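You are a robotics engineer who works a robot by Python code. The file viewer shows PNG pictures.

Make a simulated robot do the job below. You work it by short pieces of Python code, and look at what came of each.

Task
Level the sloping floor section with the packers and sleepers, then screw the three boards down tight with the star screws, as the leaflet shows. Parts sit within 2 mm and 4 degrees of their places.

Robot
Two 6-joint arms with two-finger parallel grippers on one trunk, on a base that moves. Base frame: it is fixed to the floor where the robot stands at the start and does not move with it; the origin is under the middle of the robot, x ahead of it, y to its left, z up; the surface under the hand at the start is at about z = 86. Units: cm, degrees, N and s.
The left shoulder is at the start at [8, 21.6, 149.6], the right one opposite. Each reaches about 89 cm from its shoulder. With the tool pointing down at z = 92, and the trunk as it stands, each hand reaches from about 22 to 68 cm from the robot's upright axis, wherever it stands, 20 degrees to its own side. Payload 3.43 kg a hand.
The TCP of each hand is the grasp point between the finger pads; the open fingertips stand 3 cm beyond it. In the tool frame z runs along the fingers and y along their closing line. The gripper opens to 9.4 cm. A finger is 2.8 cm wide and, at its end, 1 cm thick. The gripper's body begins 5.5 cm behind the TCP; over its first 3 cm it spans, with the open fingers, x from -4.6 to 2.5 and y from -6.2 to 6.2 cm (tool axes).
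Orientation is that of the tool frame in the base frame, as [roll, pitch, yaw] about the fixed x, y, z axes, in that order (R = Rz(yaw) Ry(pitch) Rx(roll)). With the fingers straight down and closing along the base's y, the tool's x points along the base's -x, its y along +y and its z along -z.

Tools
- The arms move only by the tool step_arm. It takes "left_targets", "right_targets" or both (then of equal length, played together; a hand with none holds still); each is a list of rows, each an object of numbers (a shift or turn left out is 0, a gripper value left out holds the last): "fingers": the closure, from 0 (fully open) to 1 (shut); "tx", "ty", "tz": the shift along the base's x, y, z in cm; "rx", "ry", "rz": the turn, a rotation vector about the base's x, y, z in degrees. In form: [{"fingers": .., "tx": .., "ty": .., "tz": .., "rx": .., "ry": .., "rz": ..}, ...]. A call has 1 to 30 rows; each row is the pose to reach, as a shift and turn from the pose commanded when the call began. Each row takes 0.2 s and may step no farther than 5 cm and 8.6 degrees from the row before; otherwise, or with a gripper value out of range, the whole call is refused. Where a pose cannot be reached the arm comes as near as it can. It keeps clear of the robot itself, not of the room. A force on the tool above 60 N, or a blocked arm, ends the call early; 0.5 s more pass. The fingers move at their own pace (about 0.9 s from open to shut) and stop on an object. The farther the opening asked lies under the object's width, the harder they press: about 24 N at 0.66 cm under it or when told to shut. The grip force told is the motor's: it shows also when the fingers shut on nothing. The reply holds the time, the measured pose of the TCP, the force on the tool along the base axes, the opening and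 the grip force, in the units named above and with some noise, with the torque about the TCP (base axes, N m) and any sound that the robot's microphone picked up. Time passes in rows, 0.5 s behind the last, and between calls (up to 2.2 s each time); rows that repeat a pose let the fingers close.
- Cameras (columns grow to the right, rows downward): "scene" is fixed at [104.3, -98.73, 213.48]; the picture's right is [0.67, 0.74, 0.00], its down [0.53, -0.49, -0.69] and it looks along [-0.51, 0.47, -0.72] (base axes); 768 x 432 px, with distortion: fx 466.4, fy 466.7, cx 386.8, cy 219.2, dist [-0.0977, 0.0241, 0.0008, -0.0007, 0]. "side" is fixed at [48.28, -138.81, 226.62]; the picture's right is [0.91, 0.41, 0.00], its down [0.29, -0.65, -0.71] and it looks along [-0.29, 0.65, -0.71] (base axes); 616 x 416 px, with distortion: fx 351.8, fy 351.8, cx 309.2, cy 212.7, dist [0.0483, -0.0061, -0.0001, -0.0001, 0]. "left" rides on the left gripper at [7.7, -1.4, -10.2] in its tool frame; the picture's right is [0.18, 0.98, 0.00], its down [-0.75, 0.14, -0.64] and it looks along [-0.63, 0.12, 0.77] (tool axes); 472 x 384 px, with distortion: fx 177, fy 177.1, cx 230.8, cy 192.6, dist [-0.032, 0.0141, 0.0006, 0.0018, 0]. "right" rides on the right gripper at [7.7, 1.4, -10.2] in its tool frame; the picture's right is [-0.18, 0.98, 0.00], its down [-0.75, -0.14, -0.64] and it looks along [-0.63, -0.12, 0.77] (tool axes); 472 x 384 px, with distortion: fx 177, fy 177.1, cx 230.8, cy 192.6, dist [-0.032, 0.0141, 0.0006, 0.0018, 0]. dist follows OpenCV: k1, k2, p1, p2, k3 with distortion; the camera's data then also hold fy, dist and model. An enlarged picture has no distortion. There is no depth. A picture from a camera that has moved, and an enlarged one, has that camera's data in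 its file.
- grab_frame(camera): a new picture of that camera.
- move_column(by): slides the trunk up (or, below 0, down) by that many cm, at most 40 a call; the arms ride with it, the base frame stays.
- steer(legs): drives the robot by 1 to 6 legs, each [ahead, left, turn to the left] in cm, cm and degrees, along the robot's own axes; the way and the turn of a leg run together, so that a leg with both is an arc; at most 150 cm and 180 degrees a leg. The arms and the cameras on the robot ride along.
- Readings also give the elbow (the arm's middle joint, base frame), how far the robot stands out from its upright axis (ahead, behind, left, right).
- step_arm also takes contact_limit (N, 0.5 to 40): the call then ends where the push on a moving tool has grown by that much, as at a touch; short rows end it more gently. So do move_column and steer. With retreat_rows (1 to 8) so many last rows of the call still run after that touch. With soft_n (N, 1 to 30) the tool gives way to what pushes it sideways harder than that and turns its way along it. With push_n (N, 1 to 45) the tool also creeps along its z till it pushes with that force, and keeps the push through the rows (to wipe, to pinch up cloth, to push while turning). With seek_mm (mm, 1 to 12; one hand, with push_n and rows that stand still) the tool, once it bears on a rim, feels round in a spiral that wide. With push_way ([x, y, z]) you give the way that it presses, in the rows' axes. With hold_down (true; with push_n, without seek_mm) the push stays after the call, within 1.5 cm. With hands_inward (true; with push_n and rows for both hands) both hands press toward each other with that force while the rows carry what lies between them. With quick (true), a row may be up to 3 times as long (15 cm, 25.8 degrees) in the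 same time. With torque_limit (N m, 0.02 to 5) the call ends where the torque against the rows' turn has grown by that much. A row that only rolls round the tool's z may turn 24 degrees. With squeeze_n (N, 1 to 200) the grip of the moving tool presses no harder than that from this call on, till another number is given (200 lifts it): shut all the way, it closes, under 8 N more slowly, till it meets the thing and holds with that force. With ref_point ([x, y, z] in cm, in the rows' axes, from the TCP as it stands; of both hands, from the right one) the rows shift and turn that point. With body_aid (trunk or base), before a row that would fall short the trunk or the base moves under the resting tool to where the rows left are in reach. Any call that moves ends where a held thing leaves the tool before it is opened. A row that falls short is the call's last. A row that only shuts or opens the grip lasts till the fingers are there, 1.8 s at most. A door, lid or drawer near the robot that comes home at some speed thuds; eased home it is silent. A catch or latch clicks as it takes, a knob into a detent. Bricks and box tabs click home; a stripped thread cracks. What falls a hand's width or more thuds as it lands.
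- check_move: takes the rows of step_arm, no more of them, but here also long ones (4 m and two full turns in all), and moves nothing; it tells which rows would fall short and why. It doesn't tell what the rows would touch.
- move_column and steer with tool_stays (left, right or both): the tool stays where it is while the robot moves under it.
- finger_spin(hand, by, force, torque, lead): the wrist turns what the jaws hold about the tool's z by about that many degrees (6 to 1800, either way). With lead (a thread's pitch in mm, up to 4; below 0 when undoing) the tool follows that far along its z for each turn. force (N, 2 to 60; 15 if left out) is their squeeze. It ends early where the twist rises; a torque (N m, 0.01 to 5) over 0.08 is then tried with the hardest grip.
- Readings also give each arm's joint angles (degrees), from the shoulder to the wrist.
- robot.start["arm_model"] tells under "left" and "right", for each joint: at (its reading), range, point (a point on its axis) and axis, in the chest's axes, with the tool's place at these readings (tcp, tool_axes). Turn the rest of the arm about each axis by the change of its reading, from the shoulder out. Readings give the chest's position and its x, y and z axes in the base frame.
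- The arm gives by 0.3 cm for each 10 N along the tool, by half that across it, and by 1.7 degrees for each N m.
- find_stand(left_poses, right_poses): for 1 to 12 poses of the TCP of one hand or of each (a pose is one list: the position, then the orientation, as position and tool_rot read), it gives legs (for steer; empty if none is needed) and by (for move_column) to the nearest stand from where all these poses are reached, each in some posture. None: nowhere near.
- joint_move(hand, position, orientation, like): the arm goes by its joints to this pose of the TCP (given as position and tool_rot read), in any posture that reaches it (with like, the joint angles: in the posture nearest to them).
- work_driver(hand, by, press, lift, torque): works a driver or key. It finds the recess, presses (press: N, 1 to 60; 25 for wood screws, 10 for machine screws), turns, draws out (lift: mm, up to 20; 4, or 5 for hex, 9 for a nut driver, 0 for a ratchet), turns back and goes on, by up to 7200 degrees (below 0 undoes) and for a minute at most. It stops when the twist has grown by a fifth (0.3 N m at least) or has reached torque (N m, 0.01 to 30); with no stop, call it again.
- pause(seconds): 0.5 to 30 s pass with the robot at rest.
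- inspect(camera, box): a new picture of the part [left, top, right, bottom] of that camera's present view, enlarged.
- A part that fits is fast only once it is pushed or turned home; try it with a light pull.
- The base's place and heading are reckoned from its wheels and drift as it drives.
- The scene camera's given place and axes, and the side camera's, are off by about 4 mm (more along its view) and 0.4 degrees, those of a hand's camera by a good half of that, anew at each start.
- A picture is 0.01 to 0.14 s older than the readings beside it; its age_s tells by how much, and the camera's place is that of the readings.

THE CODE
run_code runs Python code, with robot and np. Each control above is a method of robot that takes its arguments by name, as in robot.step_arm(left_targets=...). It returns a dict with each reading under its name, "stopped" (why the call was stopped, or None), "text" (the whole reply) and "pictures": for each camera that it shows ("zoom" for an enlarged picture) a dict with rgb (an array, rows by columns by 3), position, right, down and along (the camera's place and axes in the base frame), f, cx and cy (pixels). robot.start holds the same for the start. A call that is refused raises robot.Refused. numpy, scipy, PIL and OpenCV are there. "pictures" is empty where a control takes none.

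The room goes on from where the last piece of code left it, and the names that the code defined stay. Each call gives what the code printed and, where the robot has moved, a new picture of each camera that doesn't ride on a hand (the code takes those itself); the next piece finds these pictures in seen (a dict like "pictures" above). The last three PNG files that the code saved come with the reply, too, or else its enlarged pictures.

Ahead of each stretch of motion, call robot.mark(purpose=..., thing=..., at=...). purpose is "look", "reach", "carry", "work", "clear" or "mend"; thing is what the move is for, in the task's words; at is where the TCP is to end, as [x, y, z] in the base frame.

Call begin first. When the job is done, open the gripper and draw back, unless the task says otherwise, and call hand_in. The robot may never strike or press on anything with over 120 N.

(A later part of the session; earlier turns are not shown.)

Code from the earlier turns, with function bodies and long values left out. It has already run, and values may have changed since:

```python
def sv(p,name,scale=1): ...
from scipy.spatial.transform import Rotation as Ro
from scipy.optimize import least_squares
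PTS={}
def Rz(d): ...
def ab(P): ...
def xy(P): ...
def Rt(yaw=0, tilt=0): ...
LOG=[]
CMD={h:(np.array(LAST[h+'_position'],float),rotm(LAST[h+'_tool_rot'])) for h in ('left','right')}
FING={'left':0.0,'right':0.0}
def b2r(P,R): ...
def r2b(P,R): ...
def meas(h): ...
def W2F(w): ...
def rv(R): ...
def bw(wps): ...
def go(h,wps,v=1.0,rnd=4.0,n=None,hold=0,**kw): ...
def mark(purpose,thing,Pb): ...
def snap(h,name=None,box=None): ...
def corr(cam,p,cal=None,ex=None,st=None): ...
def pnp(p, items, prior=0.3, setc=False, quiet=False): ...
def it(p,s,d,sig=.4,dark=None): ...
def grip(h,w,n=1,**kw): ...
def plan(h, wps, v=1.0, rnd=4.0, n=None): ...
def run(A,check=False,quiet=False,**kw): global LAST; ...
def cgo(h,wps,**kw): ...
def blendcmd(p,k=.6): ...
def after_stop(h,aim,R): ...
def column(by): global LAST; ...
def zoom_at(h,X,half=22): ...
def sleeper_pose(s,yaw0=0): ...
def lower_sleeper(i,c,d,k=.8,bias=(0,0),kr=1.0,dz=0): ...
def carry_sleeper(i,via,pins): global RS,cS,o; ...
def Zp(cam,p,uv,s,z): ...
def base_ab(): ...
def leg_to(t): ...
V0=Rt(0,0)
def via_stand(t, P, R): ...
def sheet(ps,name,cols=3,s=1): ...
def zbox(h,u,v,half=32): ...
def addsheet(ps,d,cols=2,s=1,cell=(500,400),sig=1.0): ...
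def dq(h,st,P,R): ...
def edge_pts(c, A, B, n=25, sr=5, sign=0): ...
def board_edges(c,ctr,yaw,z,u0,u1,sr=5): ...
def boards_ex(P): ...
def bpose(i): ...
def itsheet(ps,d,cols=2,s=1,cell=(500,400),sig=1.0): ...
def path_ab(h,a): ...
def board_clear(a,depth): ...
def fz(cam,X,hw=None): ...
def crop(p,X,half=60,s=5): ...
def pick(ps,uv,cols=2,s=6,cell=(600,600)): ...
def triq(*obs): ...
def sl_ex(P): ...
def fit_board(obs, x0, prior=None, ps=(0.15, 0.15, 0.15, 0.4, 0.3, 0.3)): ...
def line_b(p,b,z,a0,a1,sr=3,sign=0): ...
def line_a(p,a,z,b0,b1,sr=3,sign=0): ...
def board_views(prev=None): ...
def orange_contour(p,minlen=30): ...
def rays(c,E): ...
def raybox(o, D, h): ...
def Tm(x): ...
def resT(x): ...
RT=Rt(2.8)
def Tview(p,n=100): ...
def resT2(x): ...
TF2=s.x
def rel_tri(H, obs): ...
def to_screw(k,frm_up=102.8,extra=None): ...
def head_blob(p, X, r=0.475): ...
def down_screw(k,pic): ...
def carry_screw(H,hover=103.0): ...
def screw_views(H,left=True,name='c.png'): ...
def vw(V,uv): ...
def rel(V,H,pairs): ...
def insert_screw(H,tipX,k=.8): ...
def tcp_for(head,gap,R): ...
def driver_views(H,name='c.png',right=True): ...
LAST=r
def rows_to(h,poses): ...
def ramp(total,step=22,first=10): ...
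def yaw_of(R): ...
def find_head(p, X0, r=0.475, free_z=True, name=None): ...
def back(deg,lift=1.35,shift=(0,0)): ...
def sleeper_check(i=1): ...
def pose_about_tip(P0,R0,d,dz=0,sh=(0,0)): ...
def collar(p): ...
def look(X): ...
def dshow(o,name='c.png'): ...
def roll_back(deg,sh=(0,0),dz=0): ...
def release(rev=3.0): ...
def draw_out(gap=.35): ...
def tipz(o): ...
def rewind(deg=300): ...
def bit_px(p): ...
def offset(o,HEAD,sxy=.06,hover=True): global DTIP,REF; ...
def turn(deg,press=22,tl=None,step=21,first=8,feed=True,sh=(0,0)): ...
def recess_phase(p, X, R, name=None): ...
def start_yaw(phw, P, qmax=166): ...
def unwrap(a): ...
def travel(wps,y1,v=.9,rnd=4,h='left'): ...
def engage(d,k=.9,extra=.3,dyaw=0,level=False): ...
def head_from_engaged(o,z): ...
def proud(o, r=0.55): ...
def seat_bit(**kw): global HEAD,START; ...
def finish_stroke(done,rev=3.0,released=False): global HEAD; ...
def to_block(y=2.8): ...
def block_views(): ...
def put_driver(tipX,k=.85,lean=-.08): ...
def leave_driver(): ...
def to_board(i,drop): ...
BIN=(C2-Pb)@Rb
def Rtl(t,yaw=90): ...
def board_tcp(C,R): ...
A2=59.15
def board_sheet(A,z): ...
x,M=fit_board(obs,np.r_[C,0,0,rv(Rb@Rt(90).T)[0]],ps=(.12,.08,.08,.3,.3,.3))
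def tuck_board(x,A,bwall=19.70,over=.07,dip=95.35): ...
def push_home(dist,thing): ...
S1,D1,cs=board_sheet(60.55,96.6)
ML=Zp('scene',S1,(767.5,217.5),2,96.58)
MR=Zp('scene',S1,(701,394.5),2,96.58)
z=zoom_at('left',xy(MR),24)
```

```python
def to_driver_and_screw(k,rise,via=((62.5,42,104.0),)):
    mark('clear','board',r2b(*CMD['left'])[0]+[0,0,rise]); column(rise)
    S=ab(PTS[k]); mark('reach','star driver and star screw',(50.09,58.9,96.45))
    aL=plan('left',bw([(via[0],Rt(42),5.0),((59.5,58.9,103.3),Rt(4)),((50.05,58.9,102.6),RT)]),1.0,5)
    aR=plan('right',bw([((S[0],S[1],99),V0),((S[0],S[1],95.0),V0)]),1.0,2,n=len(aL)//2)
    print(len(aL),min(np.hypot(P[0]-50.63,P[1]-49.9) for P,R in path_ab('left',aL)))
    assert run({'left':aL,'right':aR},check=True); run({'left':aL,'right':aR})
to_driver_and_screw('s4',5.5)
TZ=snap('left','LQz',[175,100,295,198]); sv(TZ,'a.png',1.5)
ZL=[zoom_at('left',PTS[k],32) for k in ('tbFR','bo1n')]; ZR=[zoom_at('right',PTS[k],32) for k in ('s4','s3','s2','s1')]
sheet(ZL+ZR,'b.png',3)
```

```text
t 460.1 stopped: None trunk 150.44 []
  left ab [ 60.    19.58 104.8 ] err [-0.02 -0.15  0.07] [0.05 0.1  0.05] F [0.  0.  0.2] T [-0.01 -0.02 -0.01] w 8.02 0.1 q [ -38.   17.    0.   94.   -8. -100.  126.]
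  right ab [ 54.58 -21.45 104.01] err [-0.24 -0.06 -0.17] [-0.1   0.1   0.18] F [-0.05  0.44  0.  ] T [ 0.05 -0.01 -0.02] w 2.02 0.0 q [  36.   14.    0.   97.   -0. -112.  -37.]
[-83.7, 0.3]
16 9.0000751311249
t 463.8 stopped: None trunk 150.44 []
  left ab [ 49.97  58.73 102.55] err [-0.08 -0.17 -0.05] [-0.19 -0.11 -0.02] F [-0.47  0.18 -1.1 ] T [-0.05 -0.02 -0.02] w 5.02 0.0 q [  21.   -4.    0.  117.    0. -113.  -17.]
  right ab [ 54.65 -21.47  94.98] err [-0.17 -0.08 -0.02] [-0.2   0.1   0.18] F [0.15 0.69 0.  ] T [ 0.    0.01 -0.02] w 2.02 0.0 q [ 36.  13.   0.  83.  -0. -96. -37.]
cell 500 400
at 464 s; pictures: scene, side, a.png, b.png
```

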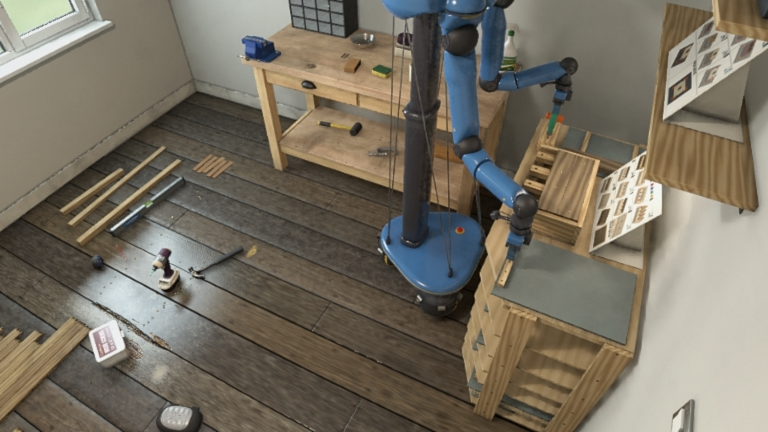

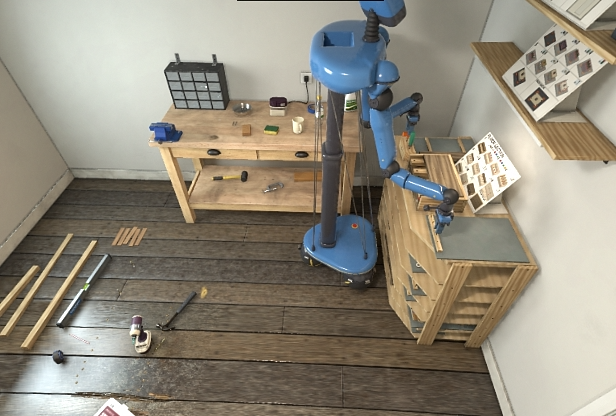

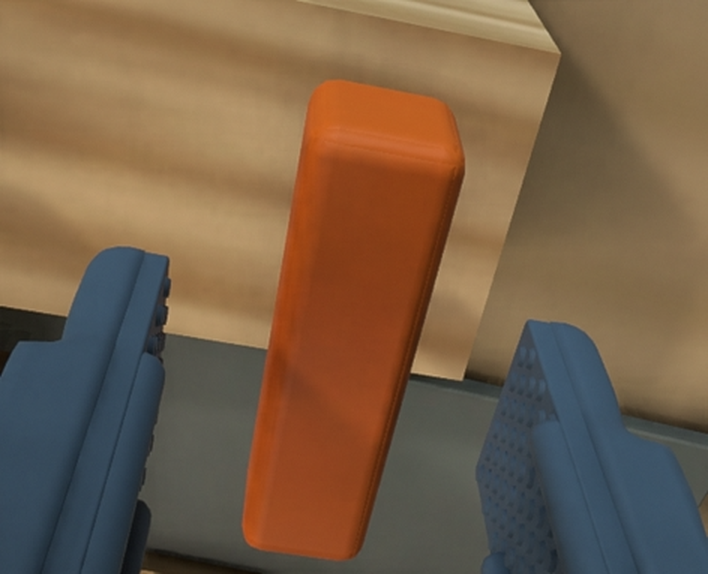

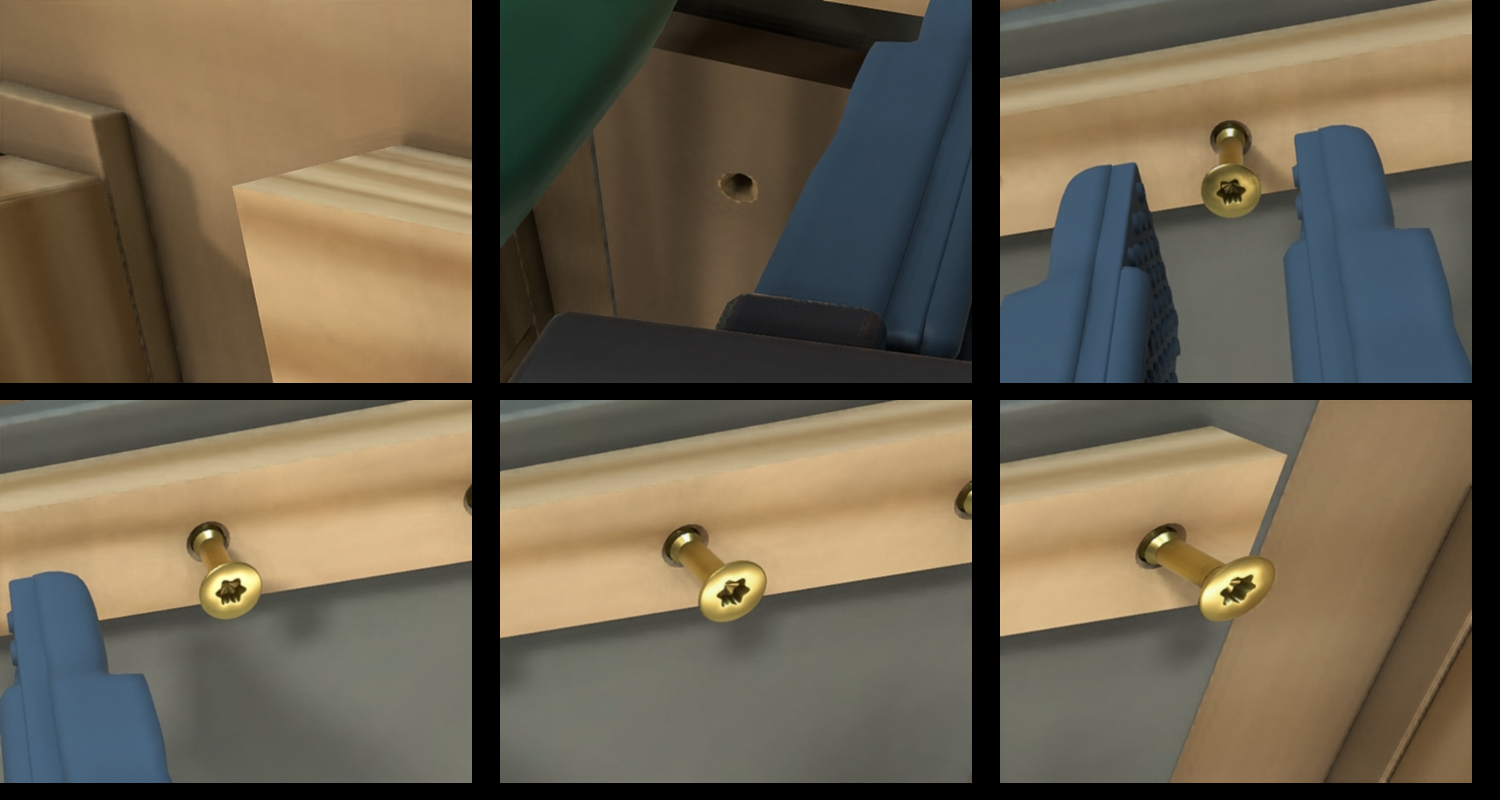

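```python
import inspect as _I
itemsL=it(TZ,1.5,{'tbFL':(560,53)},1.0)+it(ZL[0],1,{'tbFR':(233,186)},1.0)+it(ZL[1],1,{'bo1n':(238,187)},1.0)
PL,RL=pnp(TZ,itemsL)
itemsR=[]
for p,(k,uv) in zip(ZR,[('s4',(231,190.5)),('s3',(230.5,190.5)),('s2',(233,191)),('s1',(237,189))]): itemsR+=it(p,1,{k:uv},1.0)
PR,RR=pnp(ZR[0],itemsR)
print(PL,yaw_of(RL),r2b(*CMD['left'])[0],r2b(*meas('left'))[0]); print(PR,r2b(*CMD['right'])[0],r2b(*meas('right'))[0], ab(PTS['s4']))
print([p.get('pid') for p in [TZ]+ZL+ZR])
sv(TZ,'a.png',1.5)
```

```text
pnp ex [ 0.03  0.05  0.12  0.16 -0.11 -0.15] sd [0.03 0.06 0.05 0.27 0.15 0.08] n 3 maxres 0.4 tool ab [ 49.94  58.78 102.72]
pnp ex [ 0.05  0.09 -0.06 -0.01 -0.01  0.05] sd [0.04 0.02 0.05 0.22 0.29 0.13] n 4 maxres 0.5 tool ab [ 54.7  -21.35  94.91]
[ 49.94  58.78 102.72] 2.644023371312727 [ 50.05  58.9  102.6 ] [ 49.97  58.73 102.55]
[ 54.7  -21.35  94.91] [ 54.82 -21.39  95.  ] [ 54.65 -21.47  94.98] [ 54.82 -21.39  90.35]
['L463.8', 'L463.8', 'L463.8', 'R463.8', 'R463.8', 'R463.8', 'R463.8']
at 464 s; pictures: a.png
```

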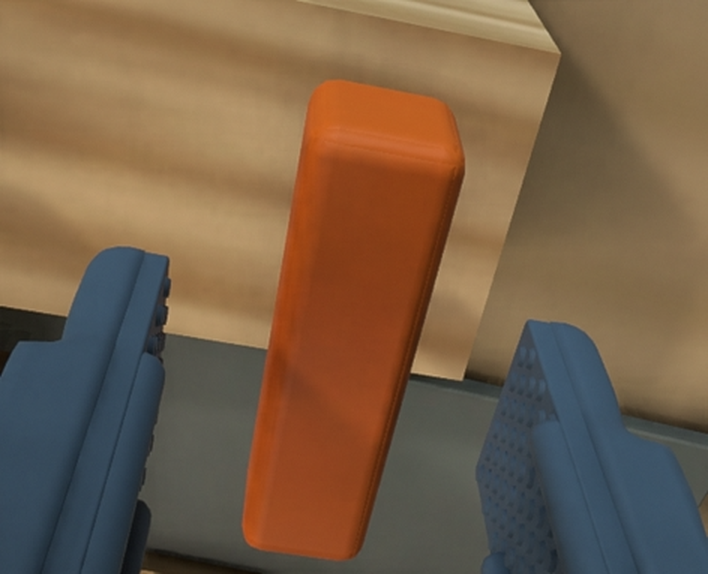

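```python
Dz=fz('side',(50.1,58.9,98.3)); dc=crop(Dz,(50.1,58.9,98.3),60)
cT=corr('left',TZ); RV3=[(*rays(cT,Tview(TZ)),.02)]
try:
    RV3.append((*rays(corr('side',dc),Tview(dc,60)),.06))
except Exception as e: print(e)
f=lambda y:np.r_[resT2(np.r_[y,TF2[6:]]),(y[2]-98.29)/.02]
s=least_squares(f,TF2[:6].copy(),loss='soft_l1'); print(s.x,np.abs(s.fun).mean(), TF2[:6])
sv(dc,'b.png',4)
```

```text
[50.3  58.93 98.29  2.84  2.09  0.39] 2.530603063939995 [50.08 58.89 98.29  2.84 -0.69 -0.36]
at 464 s; pictures: b.png
```

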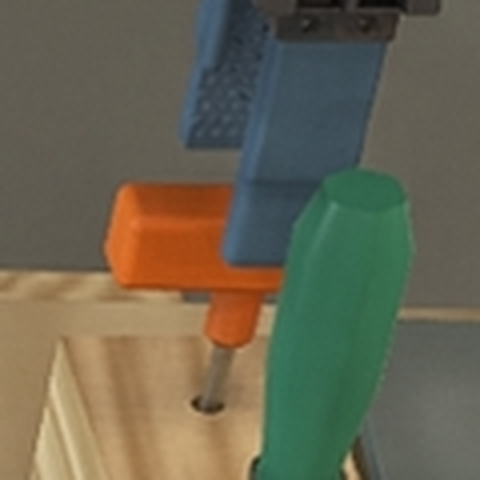

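```python
E=Tview(dc,200); E=E[(E[:,0]<52)&(E[:,1]<74)]
RV3=[(*rays(cT,Tview(TZ)),.02),(*rays(corr('side',dc),E),.06)]
s=least_squares(f,TF2[:6].copy(),loss='soft_l1'); print(s.x,np.abs(s.fun).mean(),len(E))
RV3=RV3[:1]
s1=least_squares(f,TF2[:6].copy(),loss='soft_l1'); print(s1.x,np.abs(s1.fun).mean())
```

```text
[50.31 58.93 98.3   2.89  2.62  0.43] 0.8033802942067144 95
[50.29 58.93 98.29  2.82  1.86  0.38] 0.2340536274222238
at 464 s; pictures: none, as the robot has not moved
```

```python
blendcmd(TZ,.75); blendcmd(ZR[0],.8)
Ry_=lambda d:Ro.from_euler('y',d,degrees=True).as_matrix()
RG=Ry_(2.0)@RT; S=ab(PTS['s4'])
aL=plan('left',bw([((50.36,58.93,100.2),RG),((50.26,58.93,96.5),RG)]),1.0,.5)
aR=plan('right',bw([((S[0],S[1],93.9),V0),((S[0],S[1],92.5),V0)]),1.0,.4,n=len(aL))
assert run({'left':aL,'right':aR},check=True)
run({'left':aL,'right':aR},contact_limit=6)
print(r2b(*meas('left'))[0],r2b(*meas('right'))[0], rv(r2b(*meas('left'))[1]@RT.T))
TZ2=snap('left',box=[60,20,400,300]); ZS=zbox('right',232,168)
sheet([dict(rgb=TZ2['rgb']),dict(rgb=ZS['rgb'])],'a.png',2,1.3)
```

```text
seen-cmd [-0.11 -0.12  0.12] [-0.03 -0.23 -0.16]
seen-cmd [-0.12  0.04 -0.09] [-0.15 -0.01  0.24]
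t 466.6 stopped: None trunk 150.44 []
  left ab [50.32 58.96 96.41] err [ 0.06  0.03 -0.09] [ 0.02 -0.3  -0.02] F [ 0.63  0.83 -0.7 ] T [ 0.02 -0.04 -0.01] w 5.02 0.0 q [  20.   -4.    0.  106.   -1. -103.  -17.]
  right ab [ 54.69 -21.48  92.5 ] err [-0.13 -0.09  0.  ] [-0.1   0.1   0.18] F [ 0.   0.  -0.3] T [-0.02 -0.02  0.02] w 2.02 0.0 q [ 36.  13.   0.  78.  -0. -91. -37.]
[50.32 58.96 96.41] [ 54.69 -21.48  92.5 ] [ 0.02  1.7  -0.02]
cell 700 500
at 467 s; pictures: scene, side, a.png
```

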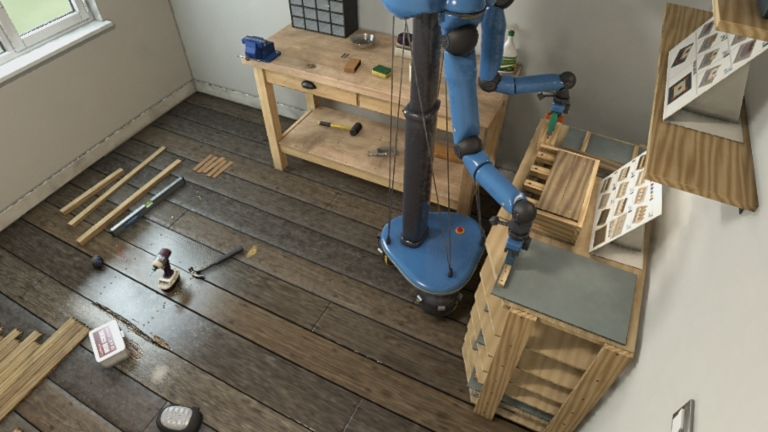

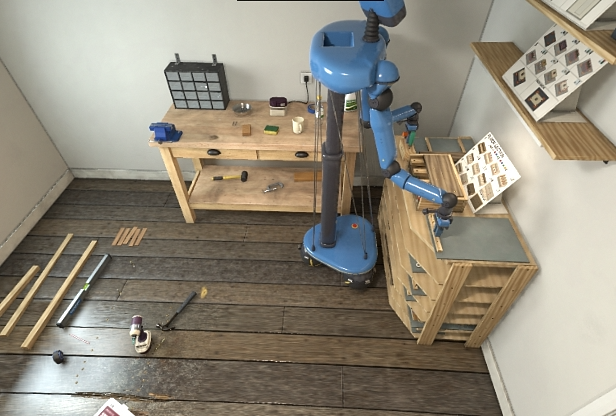

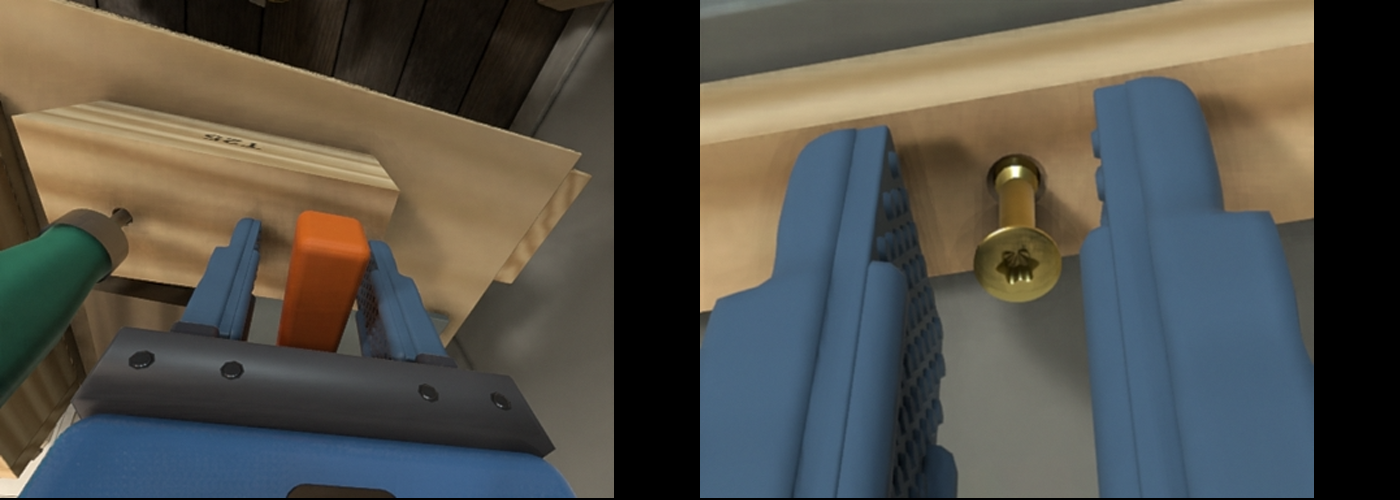

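```python
print(ML,MR)
def close_both():
    run({'left':np.array([np.r_[CMD['left'][0],0,0,0,W2F(0)]]*3),'right':np.array([np.r_[CMD['right'][0],0,0,0,W2F(.6)]]*3)})
def screw_path(H,hover=103.0):
    P,_=r2b(*CMD['right'])
    w=[((P[0],P[1],99.0),V0),(((P[0]+H[0])/2,min(-5.5,P[1]+14),104.4),V0),((H[0]-.3,H[1]-1.5,104.2),V0),((H[0],H[1],hover),V0)]
    aR=plan('right',bw(w),1.0,3); aR=np.vstack([np.r_[CMD['right'][0]+[0,0,.6],0,0,0,FING['right']],aR])
    pp=np.array([P for P,R in path_ab('right',aR)]); print(len(aR),'lowest tip over the frame',(pp[pp[:,1]>-4][:,2].min()-5.7).round(2)); return aR
print(W2F(0),W2F(.6))
close_both()
TZ3=snap('left',box=[60,20,400,300]); ZS=zbox('right',232,168)
sheet([dict(rgb=TZ3['rgb']),dict(rgb=ZS['rgb'])],'a.png',2,1.3)
```

```text
[60.49 24.7  96.58] [60.5  14.75 96.58]
1.0 0.9361702127659575
t 468.1 stopped: None trunk 150.44 []
  left ab [50.4  58.93 96.48] err [ 0.14 -0.   -0.02] [-0.3   0.09  0.09] F [-0.25  0.01  0.93] T [-0.03  0.03 -0.03] w 2.59 24.0 q [  20.   -4.    0.  106.   -1. -104.  -17.]
  right ab [ 54.66 -21.5   92.45] err [-0.16 -0.12 -0.05] [-0.1  -0.    0.18] F [0.33 0.42 0.54] T [ 0.03 -0.07  0.02] w 0.82 15.6 q [ 36.  13.   0.  78.  -0. -91. -37.]
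cell 700 500
at 468 s; pictures: scene, side, a.png
```

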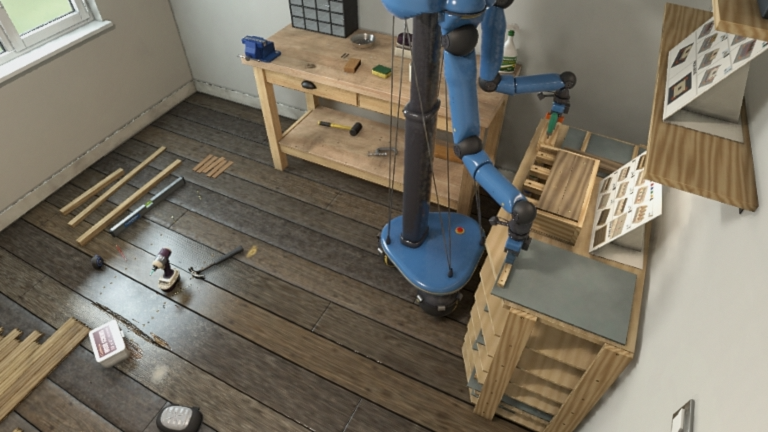

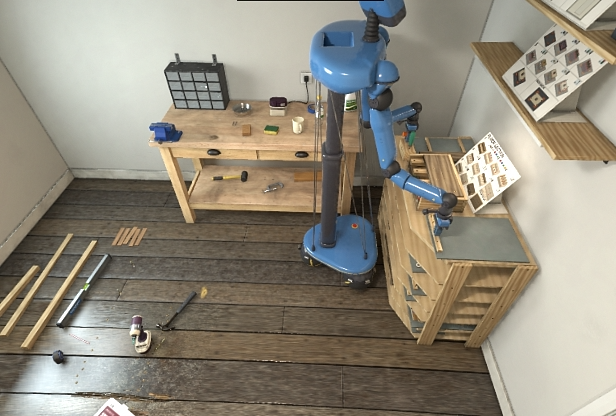

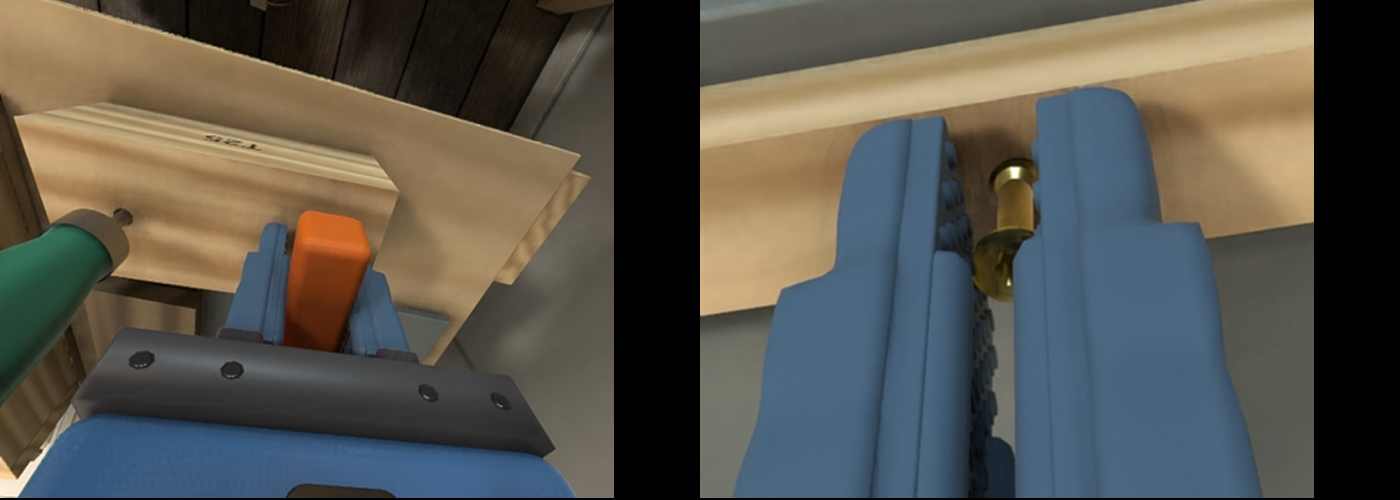

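```python
P,R=r2b(*CMD['left'])
aL=plan('left',bw([(P+[.10,0,3.6],R),(P+[.15,0,7.2],RT)]),.7,1)
aR=screw_path(ML)
robot.mark(purpose='carry',thing='star screw',at=[round(float(x),1) for x in b2r((ML[0],ML[1],100.1),np.eye(3))[0]])
print(len(aL))
assert run({'left':aL,'right':aR},check=True); run({'left':aL,'right':aR})
V=screw_views(ML)
```

```text
16 lowest tip over the frame 97.3
5
t 471.5 stopped: None trunk 150.44 []
  left ab [ 50.45  58.85 103.67] err [ 0.04 -0.08 -0.03] [-0.11  0.29 -0.02] F [ 1.22 -0.46 -1.2 ] T [ 0.02 -0.04 -0.01] w 2.59 24.2 q [  20.   -2.    0.  117.    0. -115.  -17.]
  right ab [ 60.23  24.41 102.81] err [-0.27 -0.29 -0.19] [-0.3  -0.    0.08] F [ 0.01 -0.54  0.4 ] T [ 0.06 -0.    0.01] w 0.82 16.0 q [ -26.   17.    0.   91.   -0. -108.   26.]
cell 600 600
at 472 s; pictures: scene, side, c.png
```

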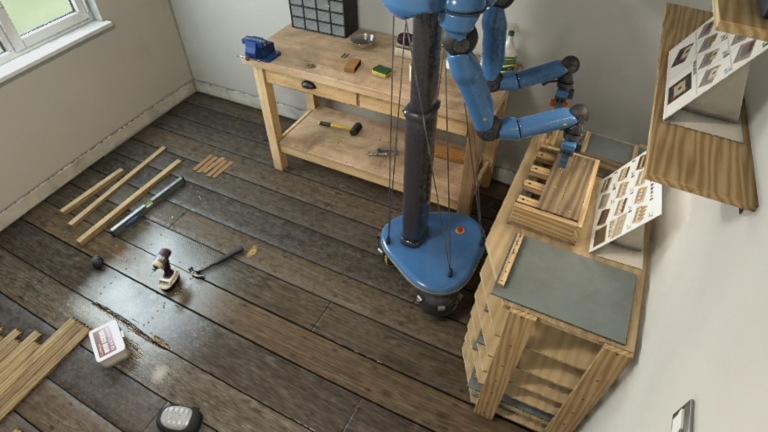

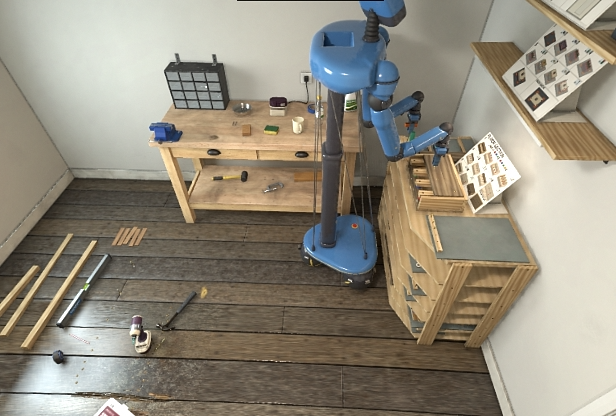

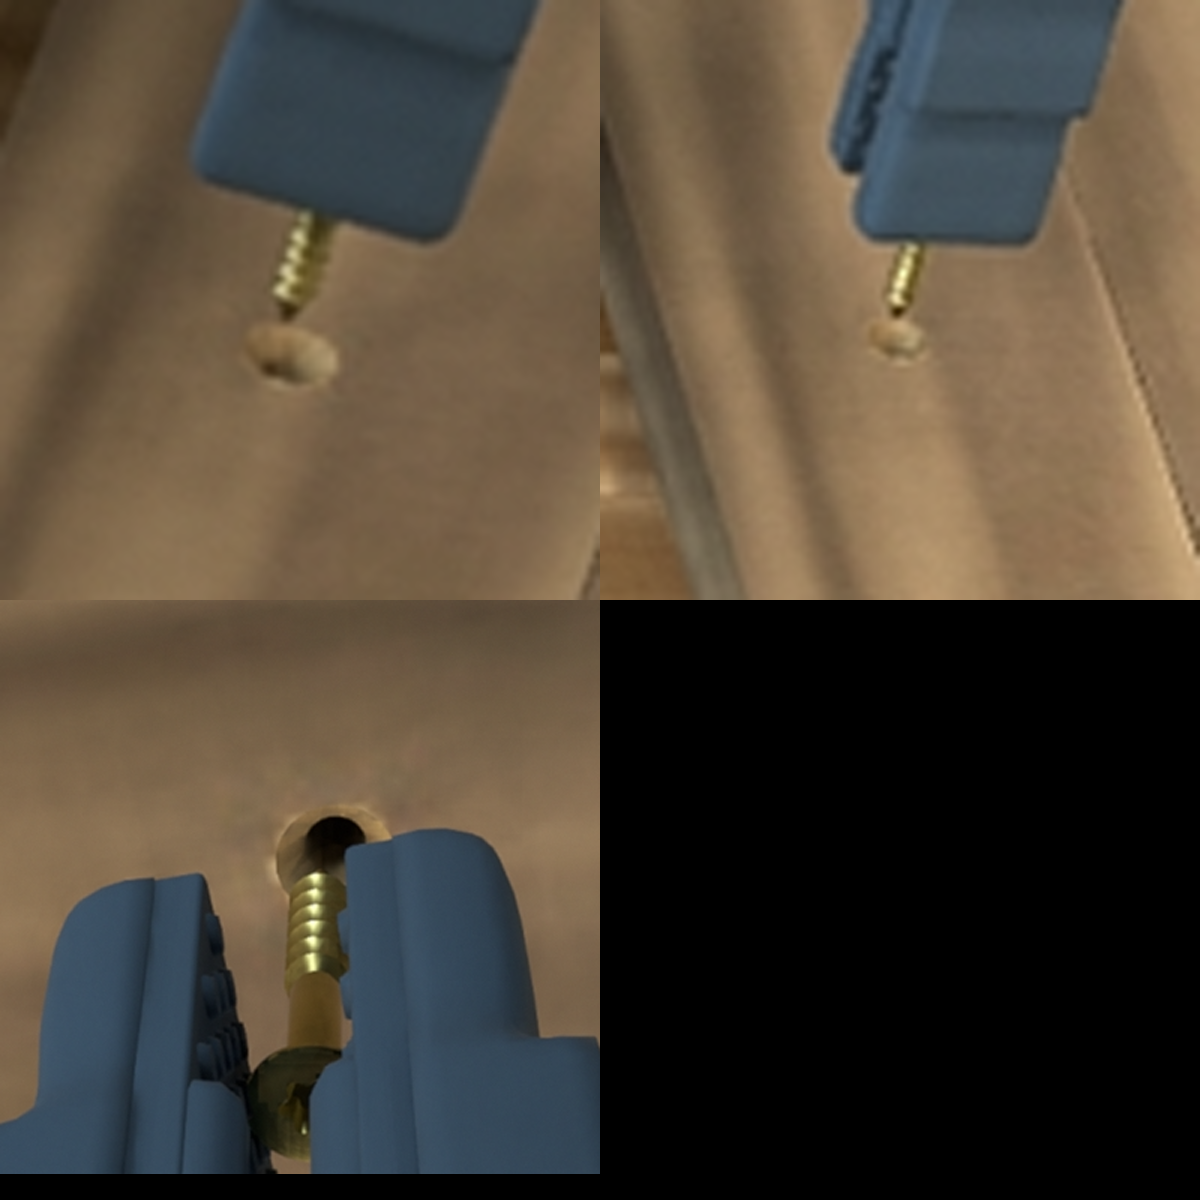

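```python
tipX=rel(V,ML,[((292,355),(285,320)),((897,339),(896,317)),((334,856),(318,874))])
```

```text
scene hole seen at [60.58 24.74]; side hole seen at [60.66 24.79]; right hole seen at [60.48 24.62]; 
tip-hole [-0.14 -0.12  0.56] res [ 0.9 -0.2  0.3 -0.2 -0.1 -0.2]
at 472 s; pictures: none, as the robot has not moved
```

```python
z=insert_screw(ML,tipX,k=.7); sv(z,'a.png',1.3)
```

```text
t 473.5 stopped: stopped in row 7 (right hand): the force on the tool changed by as much as was asked; the commanded pose now lies on the row's line, as far along as the tool got trunk 150.44 ["stopped in row 7 (right hand): the force on the tool changed by as much as was asked; the commanded pose now lies on the row's line, as far along as the tool got"]
  right ab [ 60.43  24.78 100.62] err [0. 0. 0.] [0. 0. 0.] F [-0.22  0.83 -1.7 ] T [ 0.01  0.02 -0.01] w 0.82 15.9 q [ -27.   16.    0.   88.   -0. -104.   26.]
tip under the board top 1.82
at 473 s; pictures: scene, side, a.png
```

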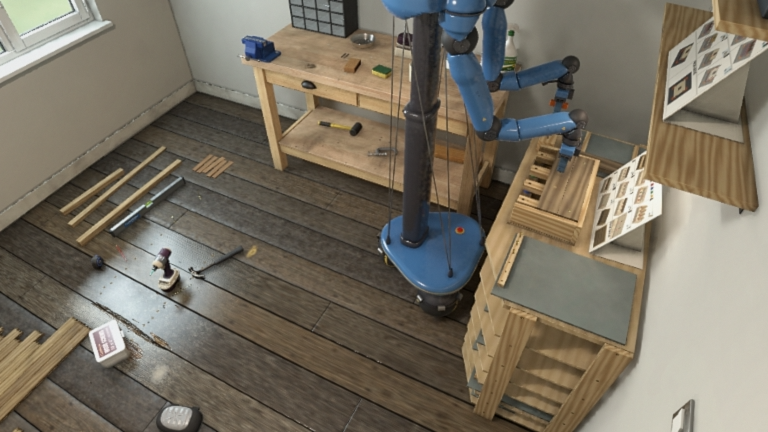

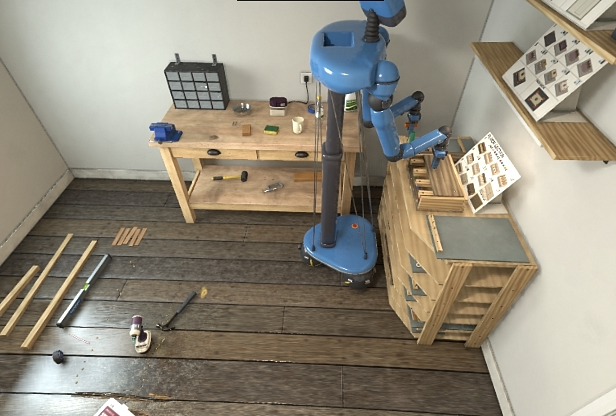

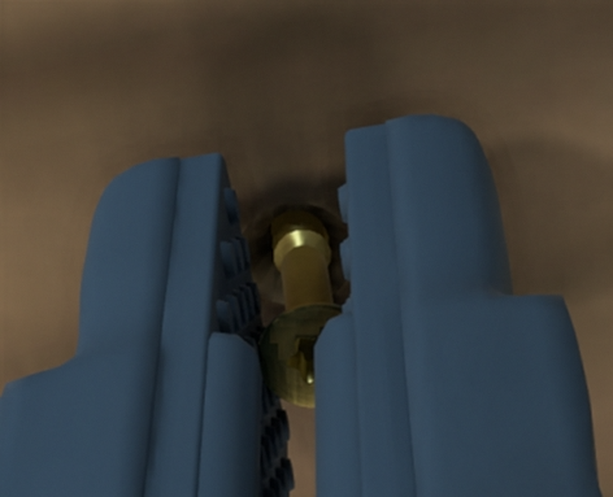

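```python
print(LAST['text'][:900])
V2=screw_views(ML,left=False)
for r in LOG:
    if 'right_ft_force' in r and r['stopped'] and 'right hand' in r['stopped']: print(r['time'] if 'time' in r else '',r['stopped'][:40])
```

```text
clock: 473.5
left_position: [25.86, 72.91, 103.66]
left_tool_rot: [-179.8, -0.3, -156.2]
left_ft_force: [-0.4, -0.4, -0.2]
left_ft_torque: [0.02, 0.0, 0.03]
left_grip_width: 2.59
left_grip_force: 24.2
left_joint angles: [20.3, -2.4, 0.0, 117.1, 0.0, -115.1, -17.1]
left_elbow: [2.96, 52.91, 114.39]
right_position: [47.39, 44.68, 100.62]
right_tool_rot: [-179.9, -0.1, -158.8]
right_ft_force: [-0.5, 0.7, -1.7]
right_ft_torque: [0.0, 0.02, -0.01]
right_grip_width: 0.82
right_grip_force: 15.9
right_joint angles: [-26.7, 16.5, 0.0, 87.8, -0.1, -104.5, 26.1]
right_elbow: [25.77, 21.45, 116.75]
right joints allow a turn about the tool's z of: [140.0, -190.0]
trunk travel left (down, up): [-83.7, 0.3]
robot x, y, heading: [1.19, 28.47, 20.6]
stands out: [53.8, 40.8, 37.8, 35.2]
chest position: [1.48, 28.61, 150.44]
chest axes: [[0.9358, 0.3526, -0.0004], [-0.3526, 0.9358, -0.0001], [0.0003, 0.000
cell 600 600
 stopped in row 4 (right hand): the force
 stopped in row 4 (right hand): the force
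 stopped in row 8 (right hand): the force
 stopped in row 8 (right hand): the force
 stopped in row 7 (right hand): the force
at 473 s; pictures: c.png
```

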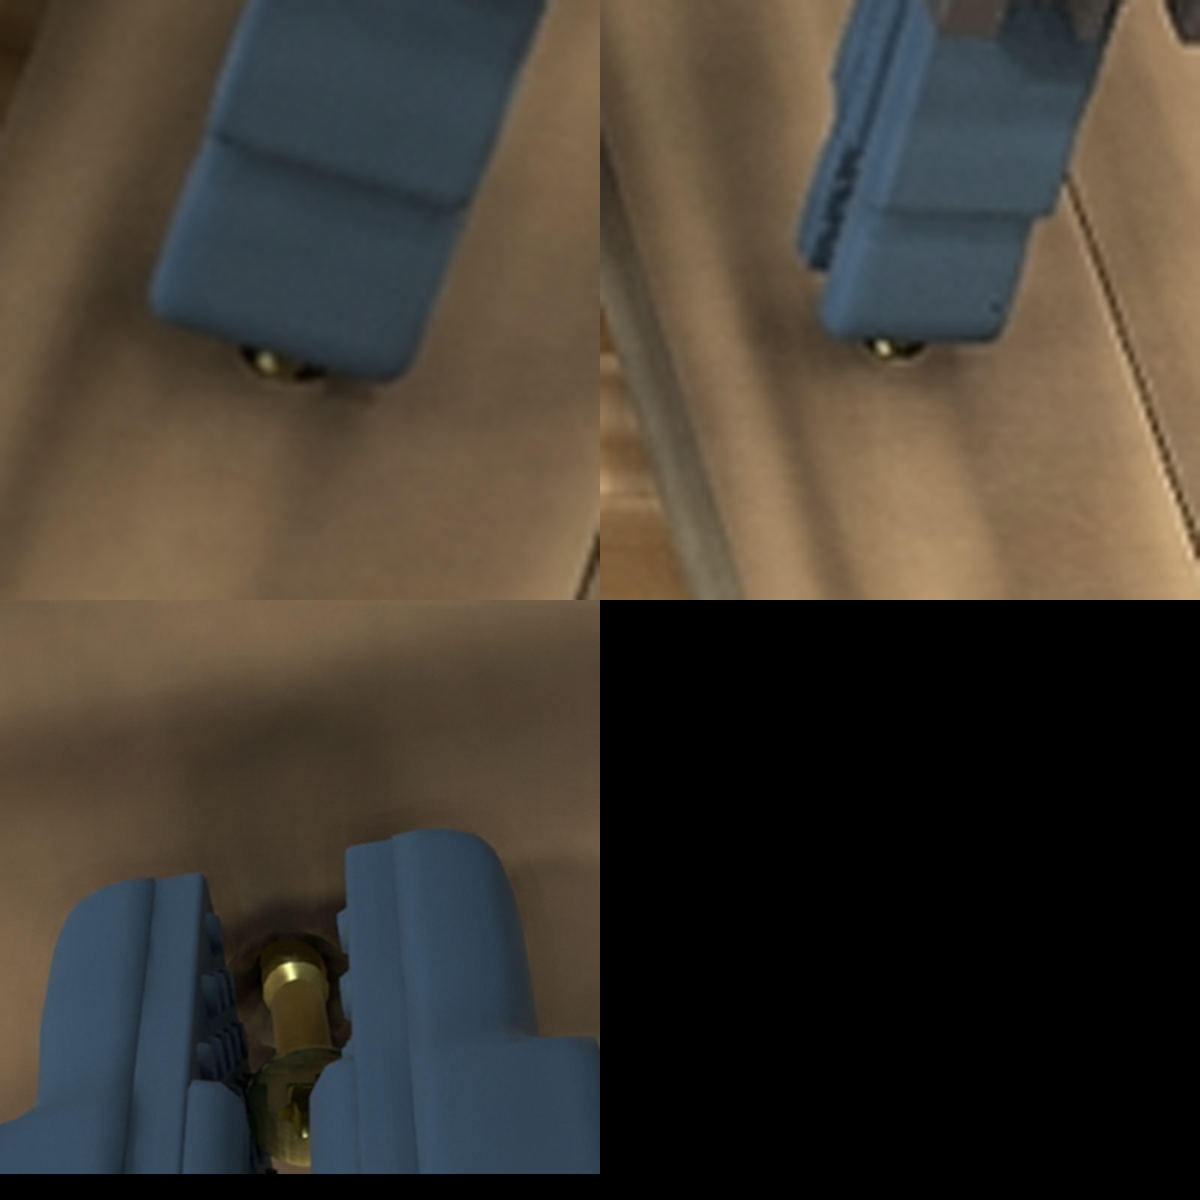

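```python
P,_=r2b(*meas('right')); aim=np.array([P[0]+.02,P[1]-.25,P[2]])
CMD['right']=b2r(P,V0)
go('right',[(aim+[0,0,-.05],V0),(aim+[0,0,-.62],V0)],rnd=.1,n=4,contact_limit=4)
if LAST['stopped']: after_stop('right',aim,V0)
z=zbox('right',232,160,24); sv(z,'a.png',1.3)
```

```text
t 474.6 stopped: None trunk 150.45 []
  right ab [ 60.23  24.66 100.02] err [-0.22  0.14  0.02] [-0.1   0.1   0.18] F [-0.2  -0.25  1.8 ] T [-0.02 -0.03  0.03] w 0.82 15.9 q [ -26.   16.    0.   87.   -0. -104.   26.]
at 475 s; pictures: scene, side, a.png
```

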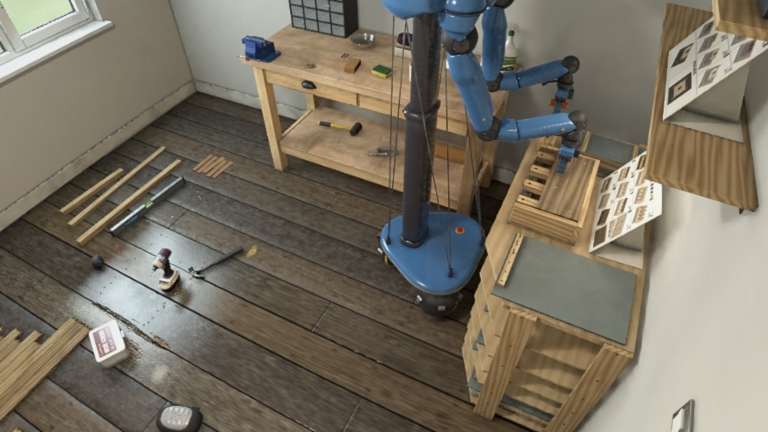

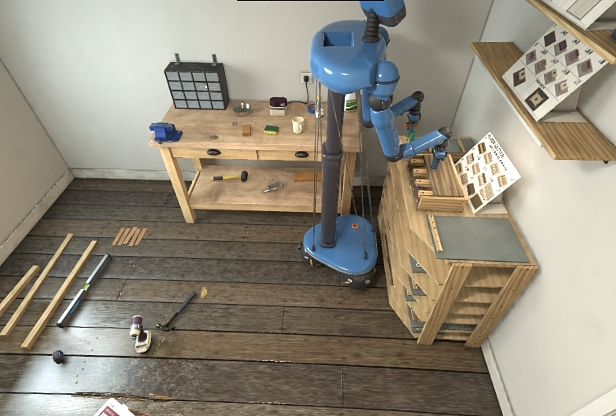

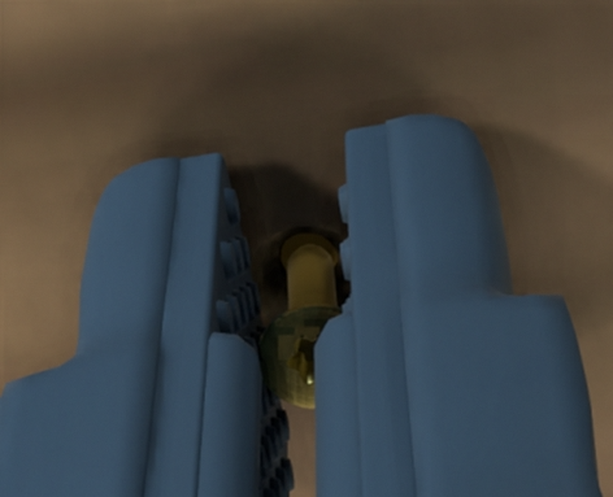

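```python
mark('clear','star screw',(ML[0],ML[1],103))
grip('right',2.0); SR_ML=zbox('right',232,160,24)
aR=to_screw('s3'); assert run({'right':aR},check=True); run({'right':aR})
ZR=[zoom_at('right',PTS[k],14) for k in ('s3','s2','s1')]
sheet([SR_ML]+[z for z in ZR if z is not None],'a.png',2,1)
Xh=find_head(SR_ML,np.array([ML[0],ML[1]-.05,97.82]),name='b.png'); print(Xh)
```

```text
t 475.2 stopped: None trunk 150.43 []
  right ab [60.36 24.6  99.93] err [-0.1   0.08 -0.07] [-0.1   0.1   0.18] F [0.37 0.18 1.64] T [-0.03  0.   -0.01] w 2.03 0.0 q [ -26.   16.    0.   87.   -0. -103.   26.]
t 478.2 stopped: None trunk 150.44 []
  right ab [ 54.88 -17.18  95.15] err [ 0.05 -0.19  0.15] [-0.1   0.1   0.18] F [0.7  0.16 0.5 ] T [-0.02  0.01  0.01] w 2.03 0.1 q [ 31.   9.   0.  88.  -0. -97. -32.]
cell 500 400
(array([60.56, 24.55, 97.82]), np.float64(0.4770746805639404), array([240.87, 287.72]), 60, np.float32(50.0))
at 478 s; pictures: scene, side, a.png, b.png
```

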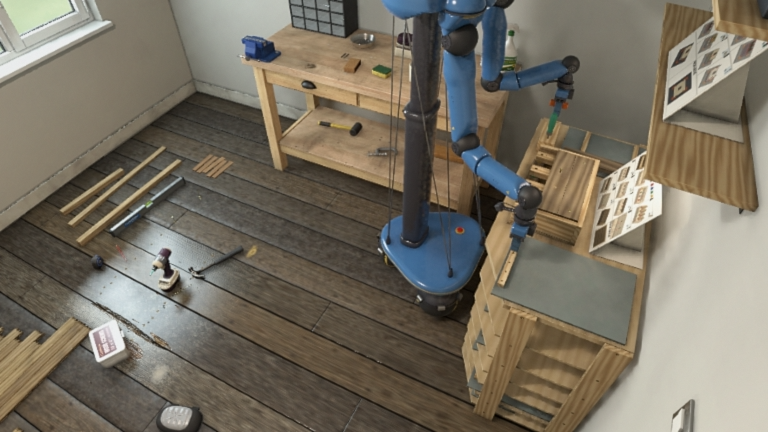

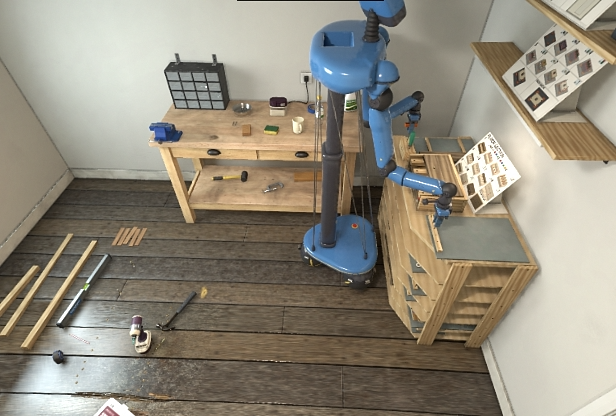

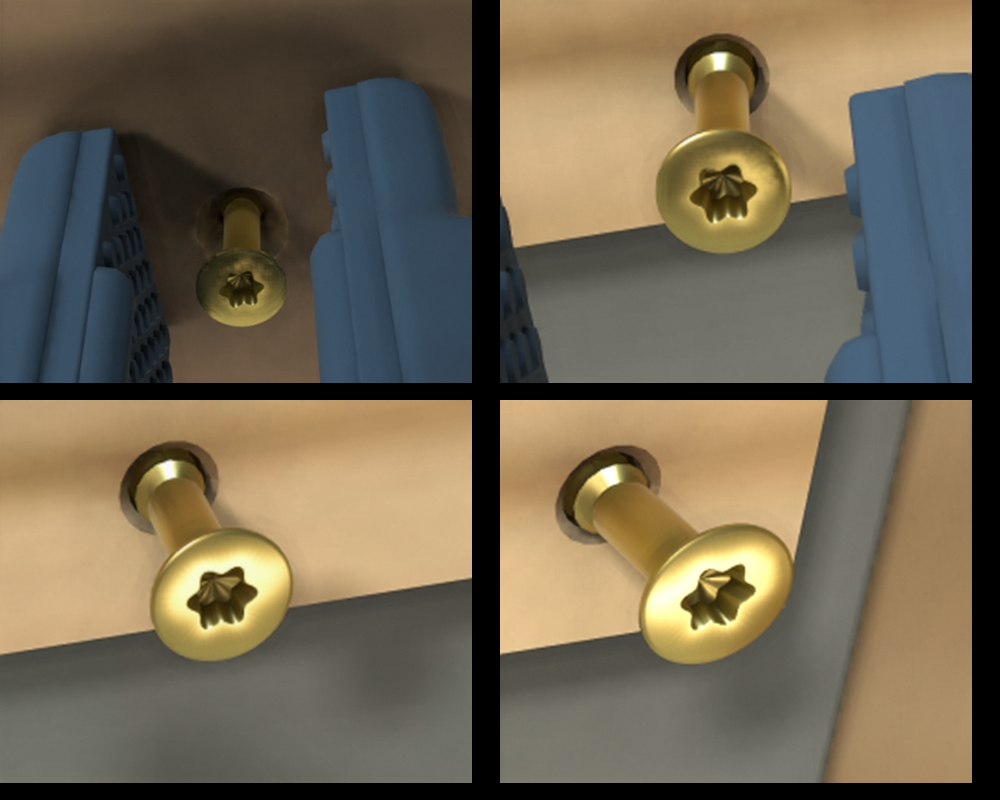

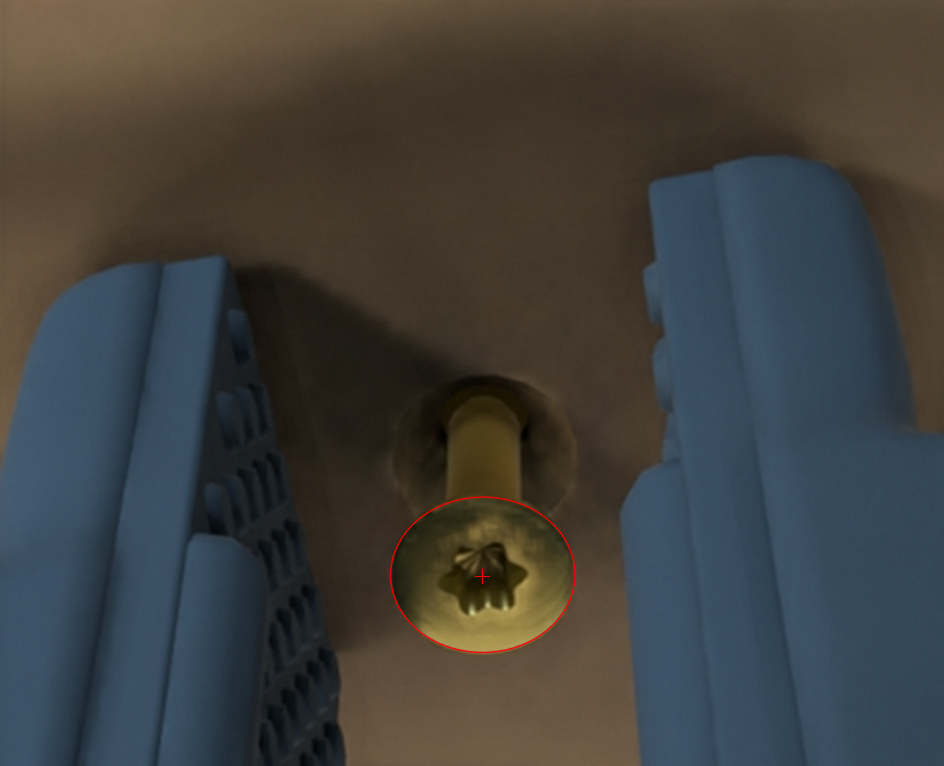

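```python
HML=Xh[0].copy()
itemsR=[]
for p,(k,uv) in zip(ZR,[('s3',(223.5,191)),('s2',(221.5,195)),('s1',(216,194))]): itemsR+=it(p,1,{k:uv},1.0)
PR,RR=pnp(ZR[0],itemsR)
z=down_screw('s3',ZR[0]); sv(z,'a.png',1.3)
```

```text
pnp ex [-0.04  0.06  0.05  0.14  0.05  0.12] sd [0.03 0.02 0.04 0.24 0.29 0.13] n 3 maxres 1.8 tool ab [ 54.81 -17.12  95.14]
seen-cmd [-0.03 -0.13  0.14] [0.05 0.17 0.35]
t 479.8 stopped: None trunk 150.44 []
  right ab [ 54.87 -16.8   92.42] err [ 0.03  0.19 -0.08] [-0.    0.   -0.32] F [-0.44 -0.05  0.9 ] T [ 0.01  0.02 -0.03] w 2.03 0.0 q [ 31.   9.   0.  83.  -0. -92. -31.]
at 480 s; pictures: scene, side, a.png
```

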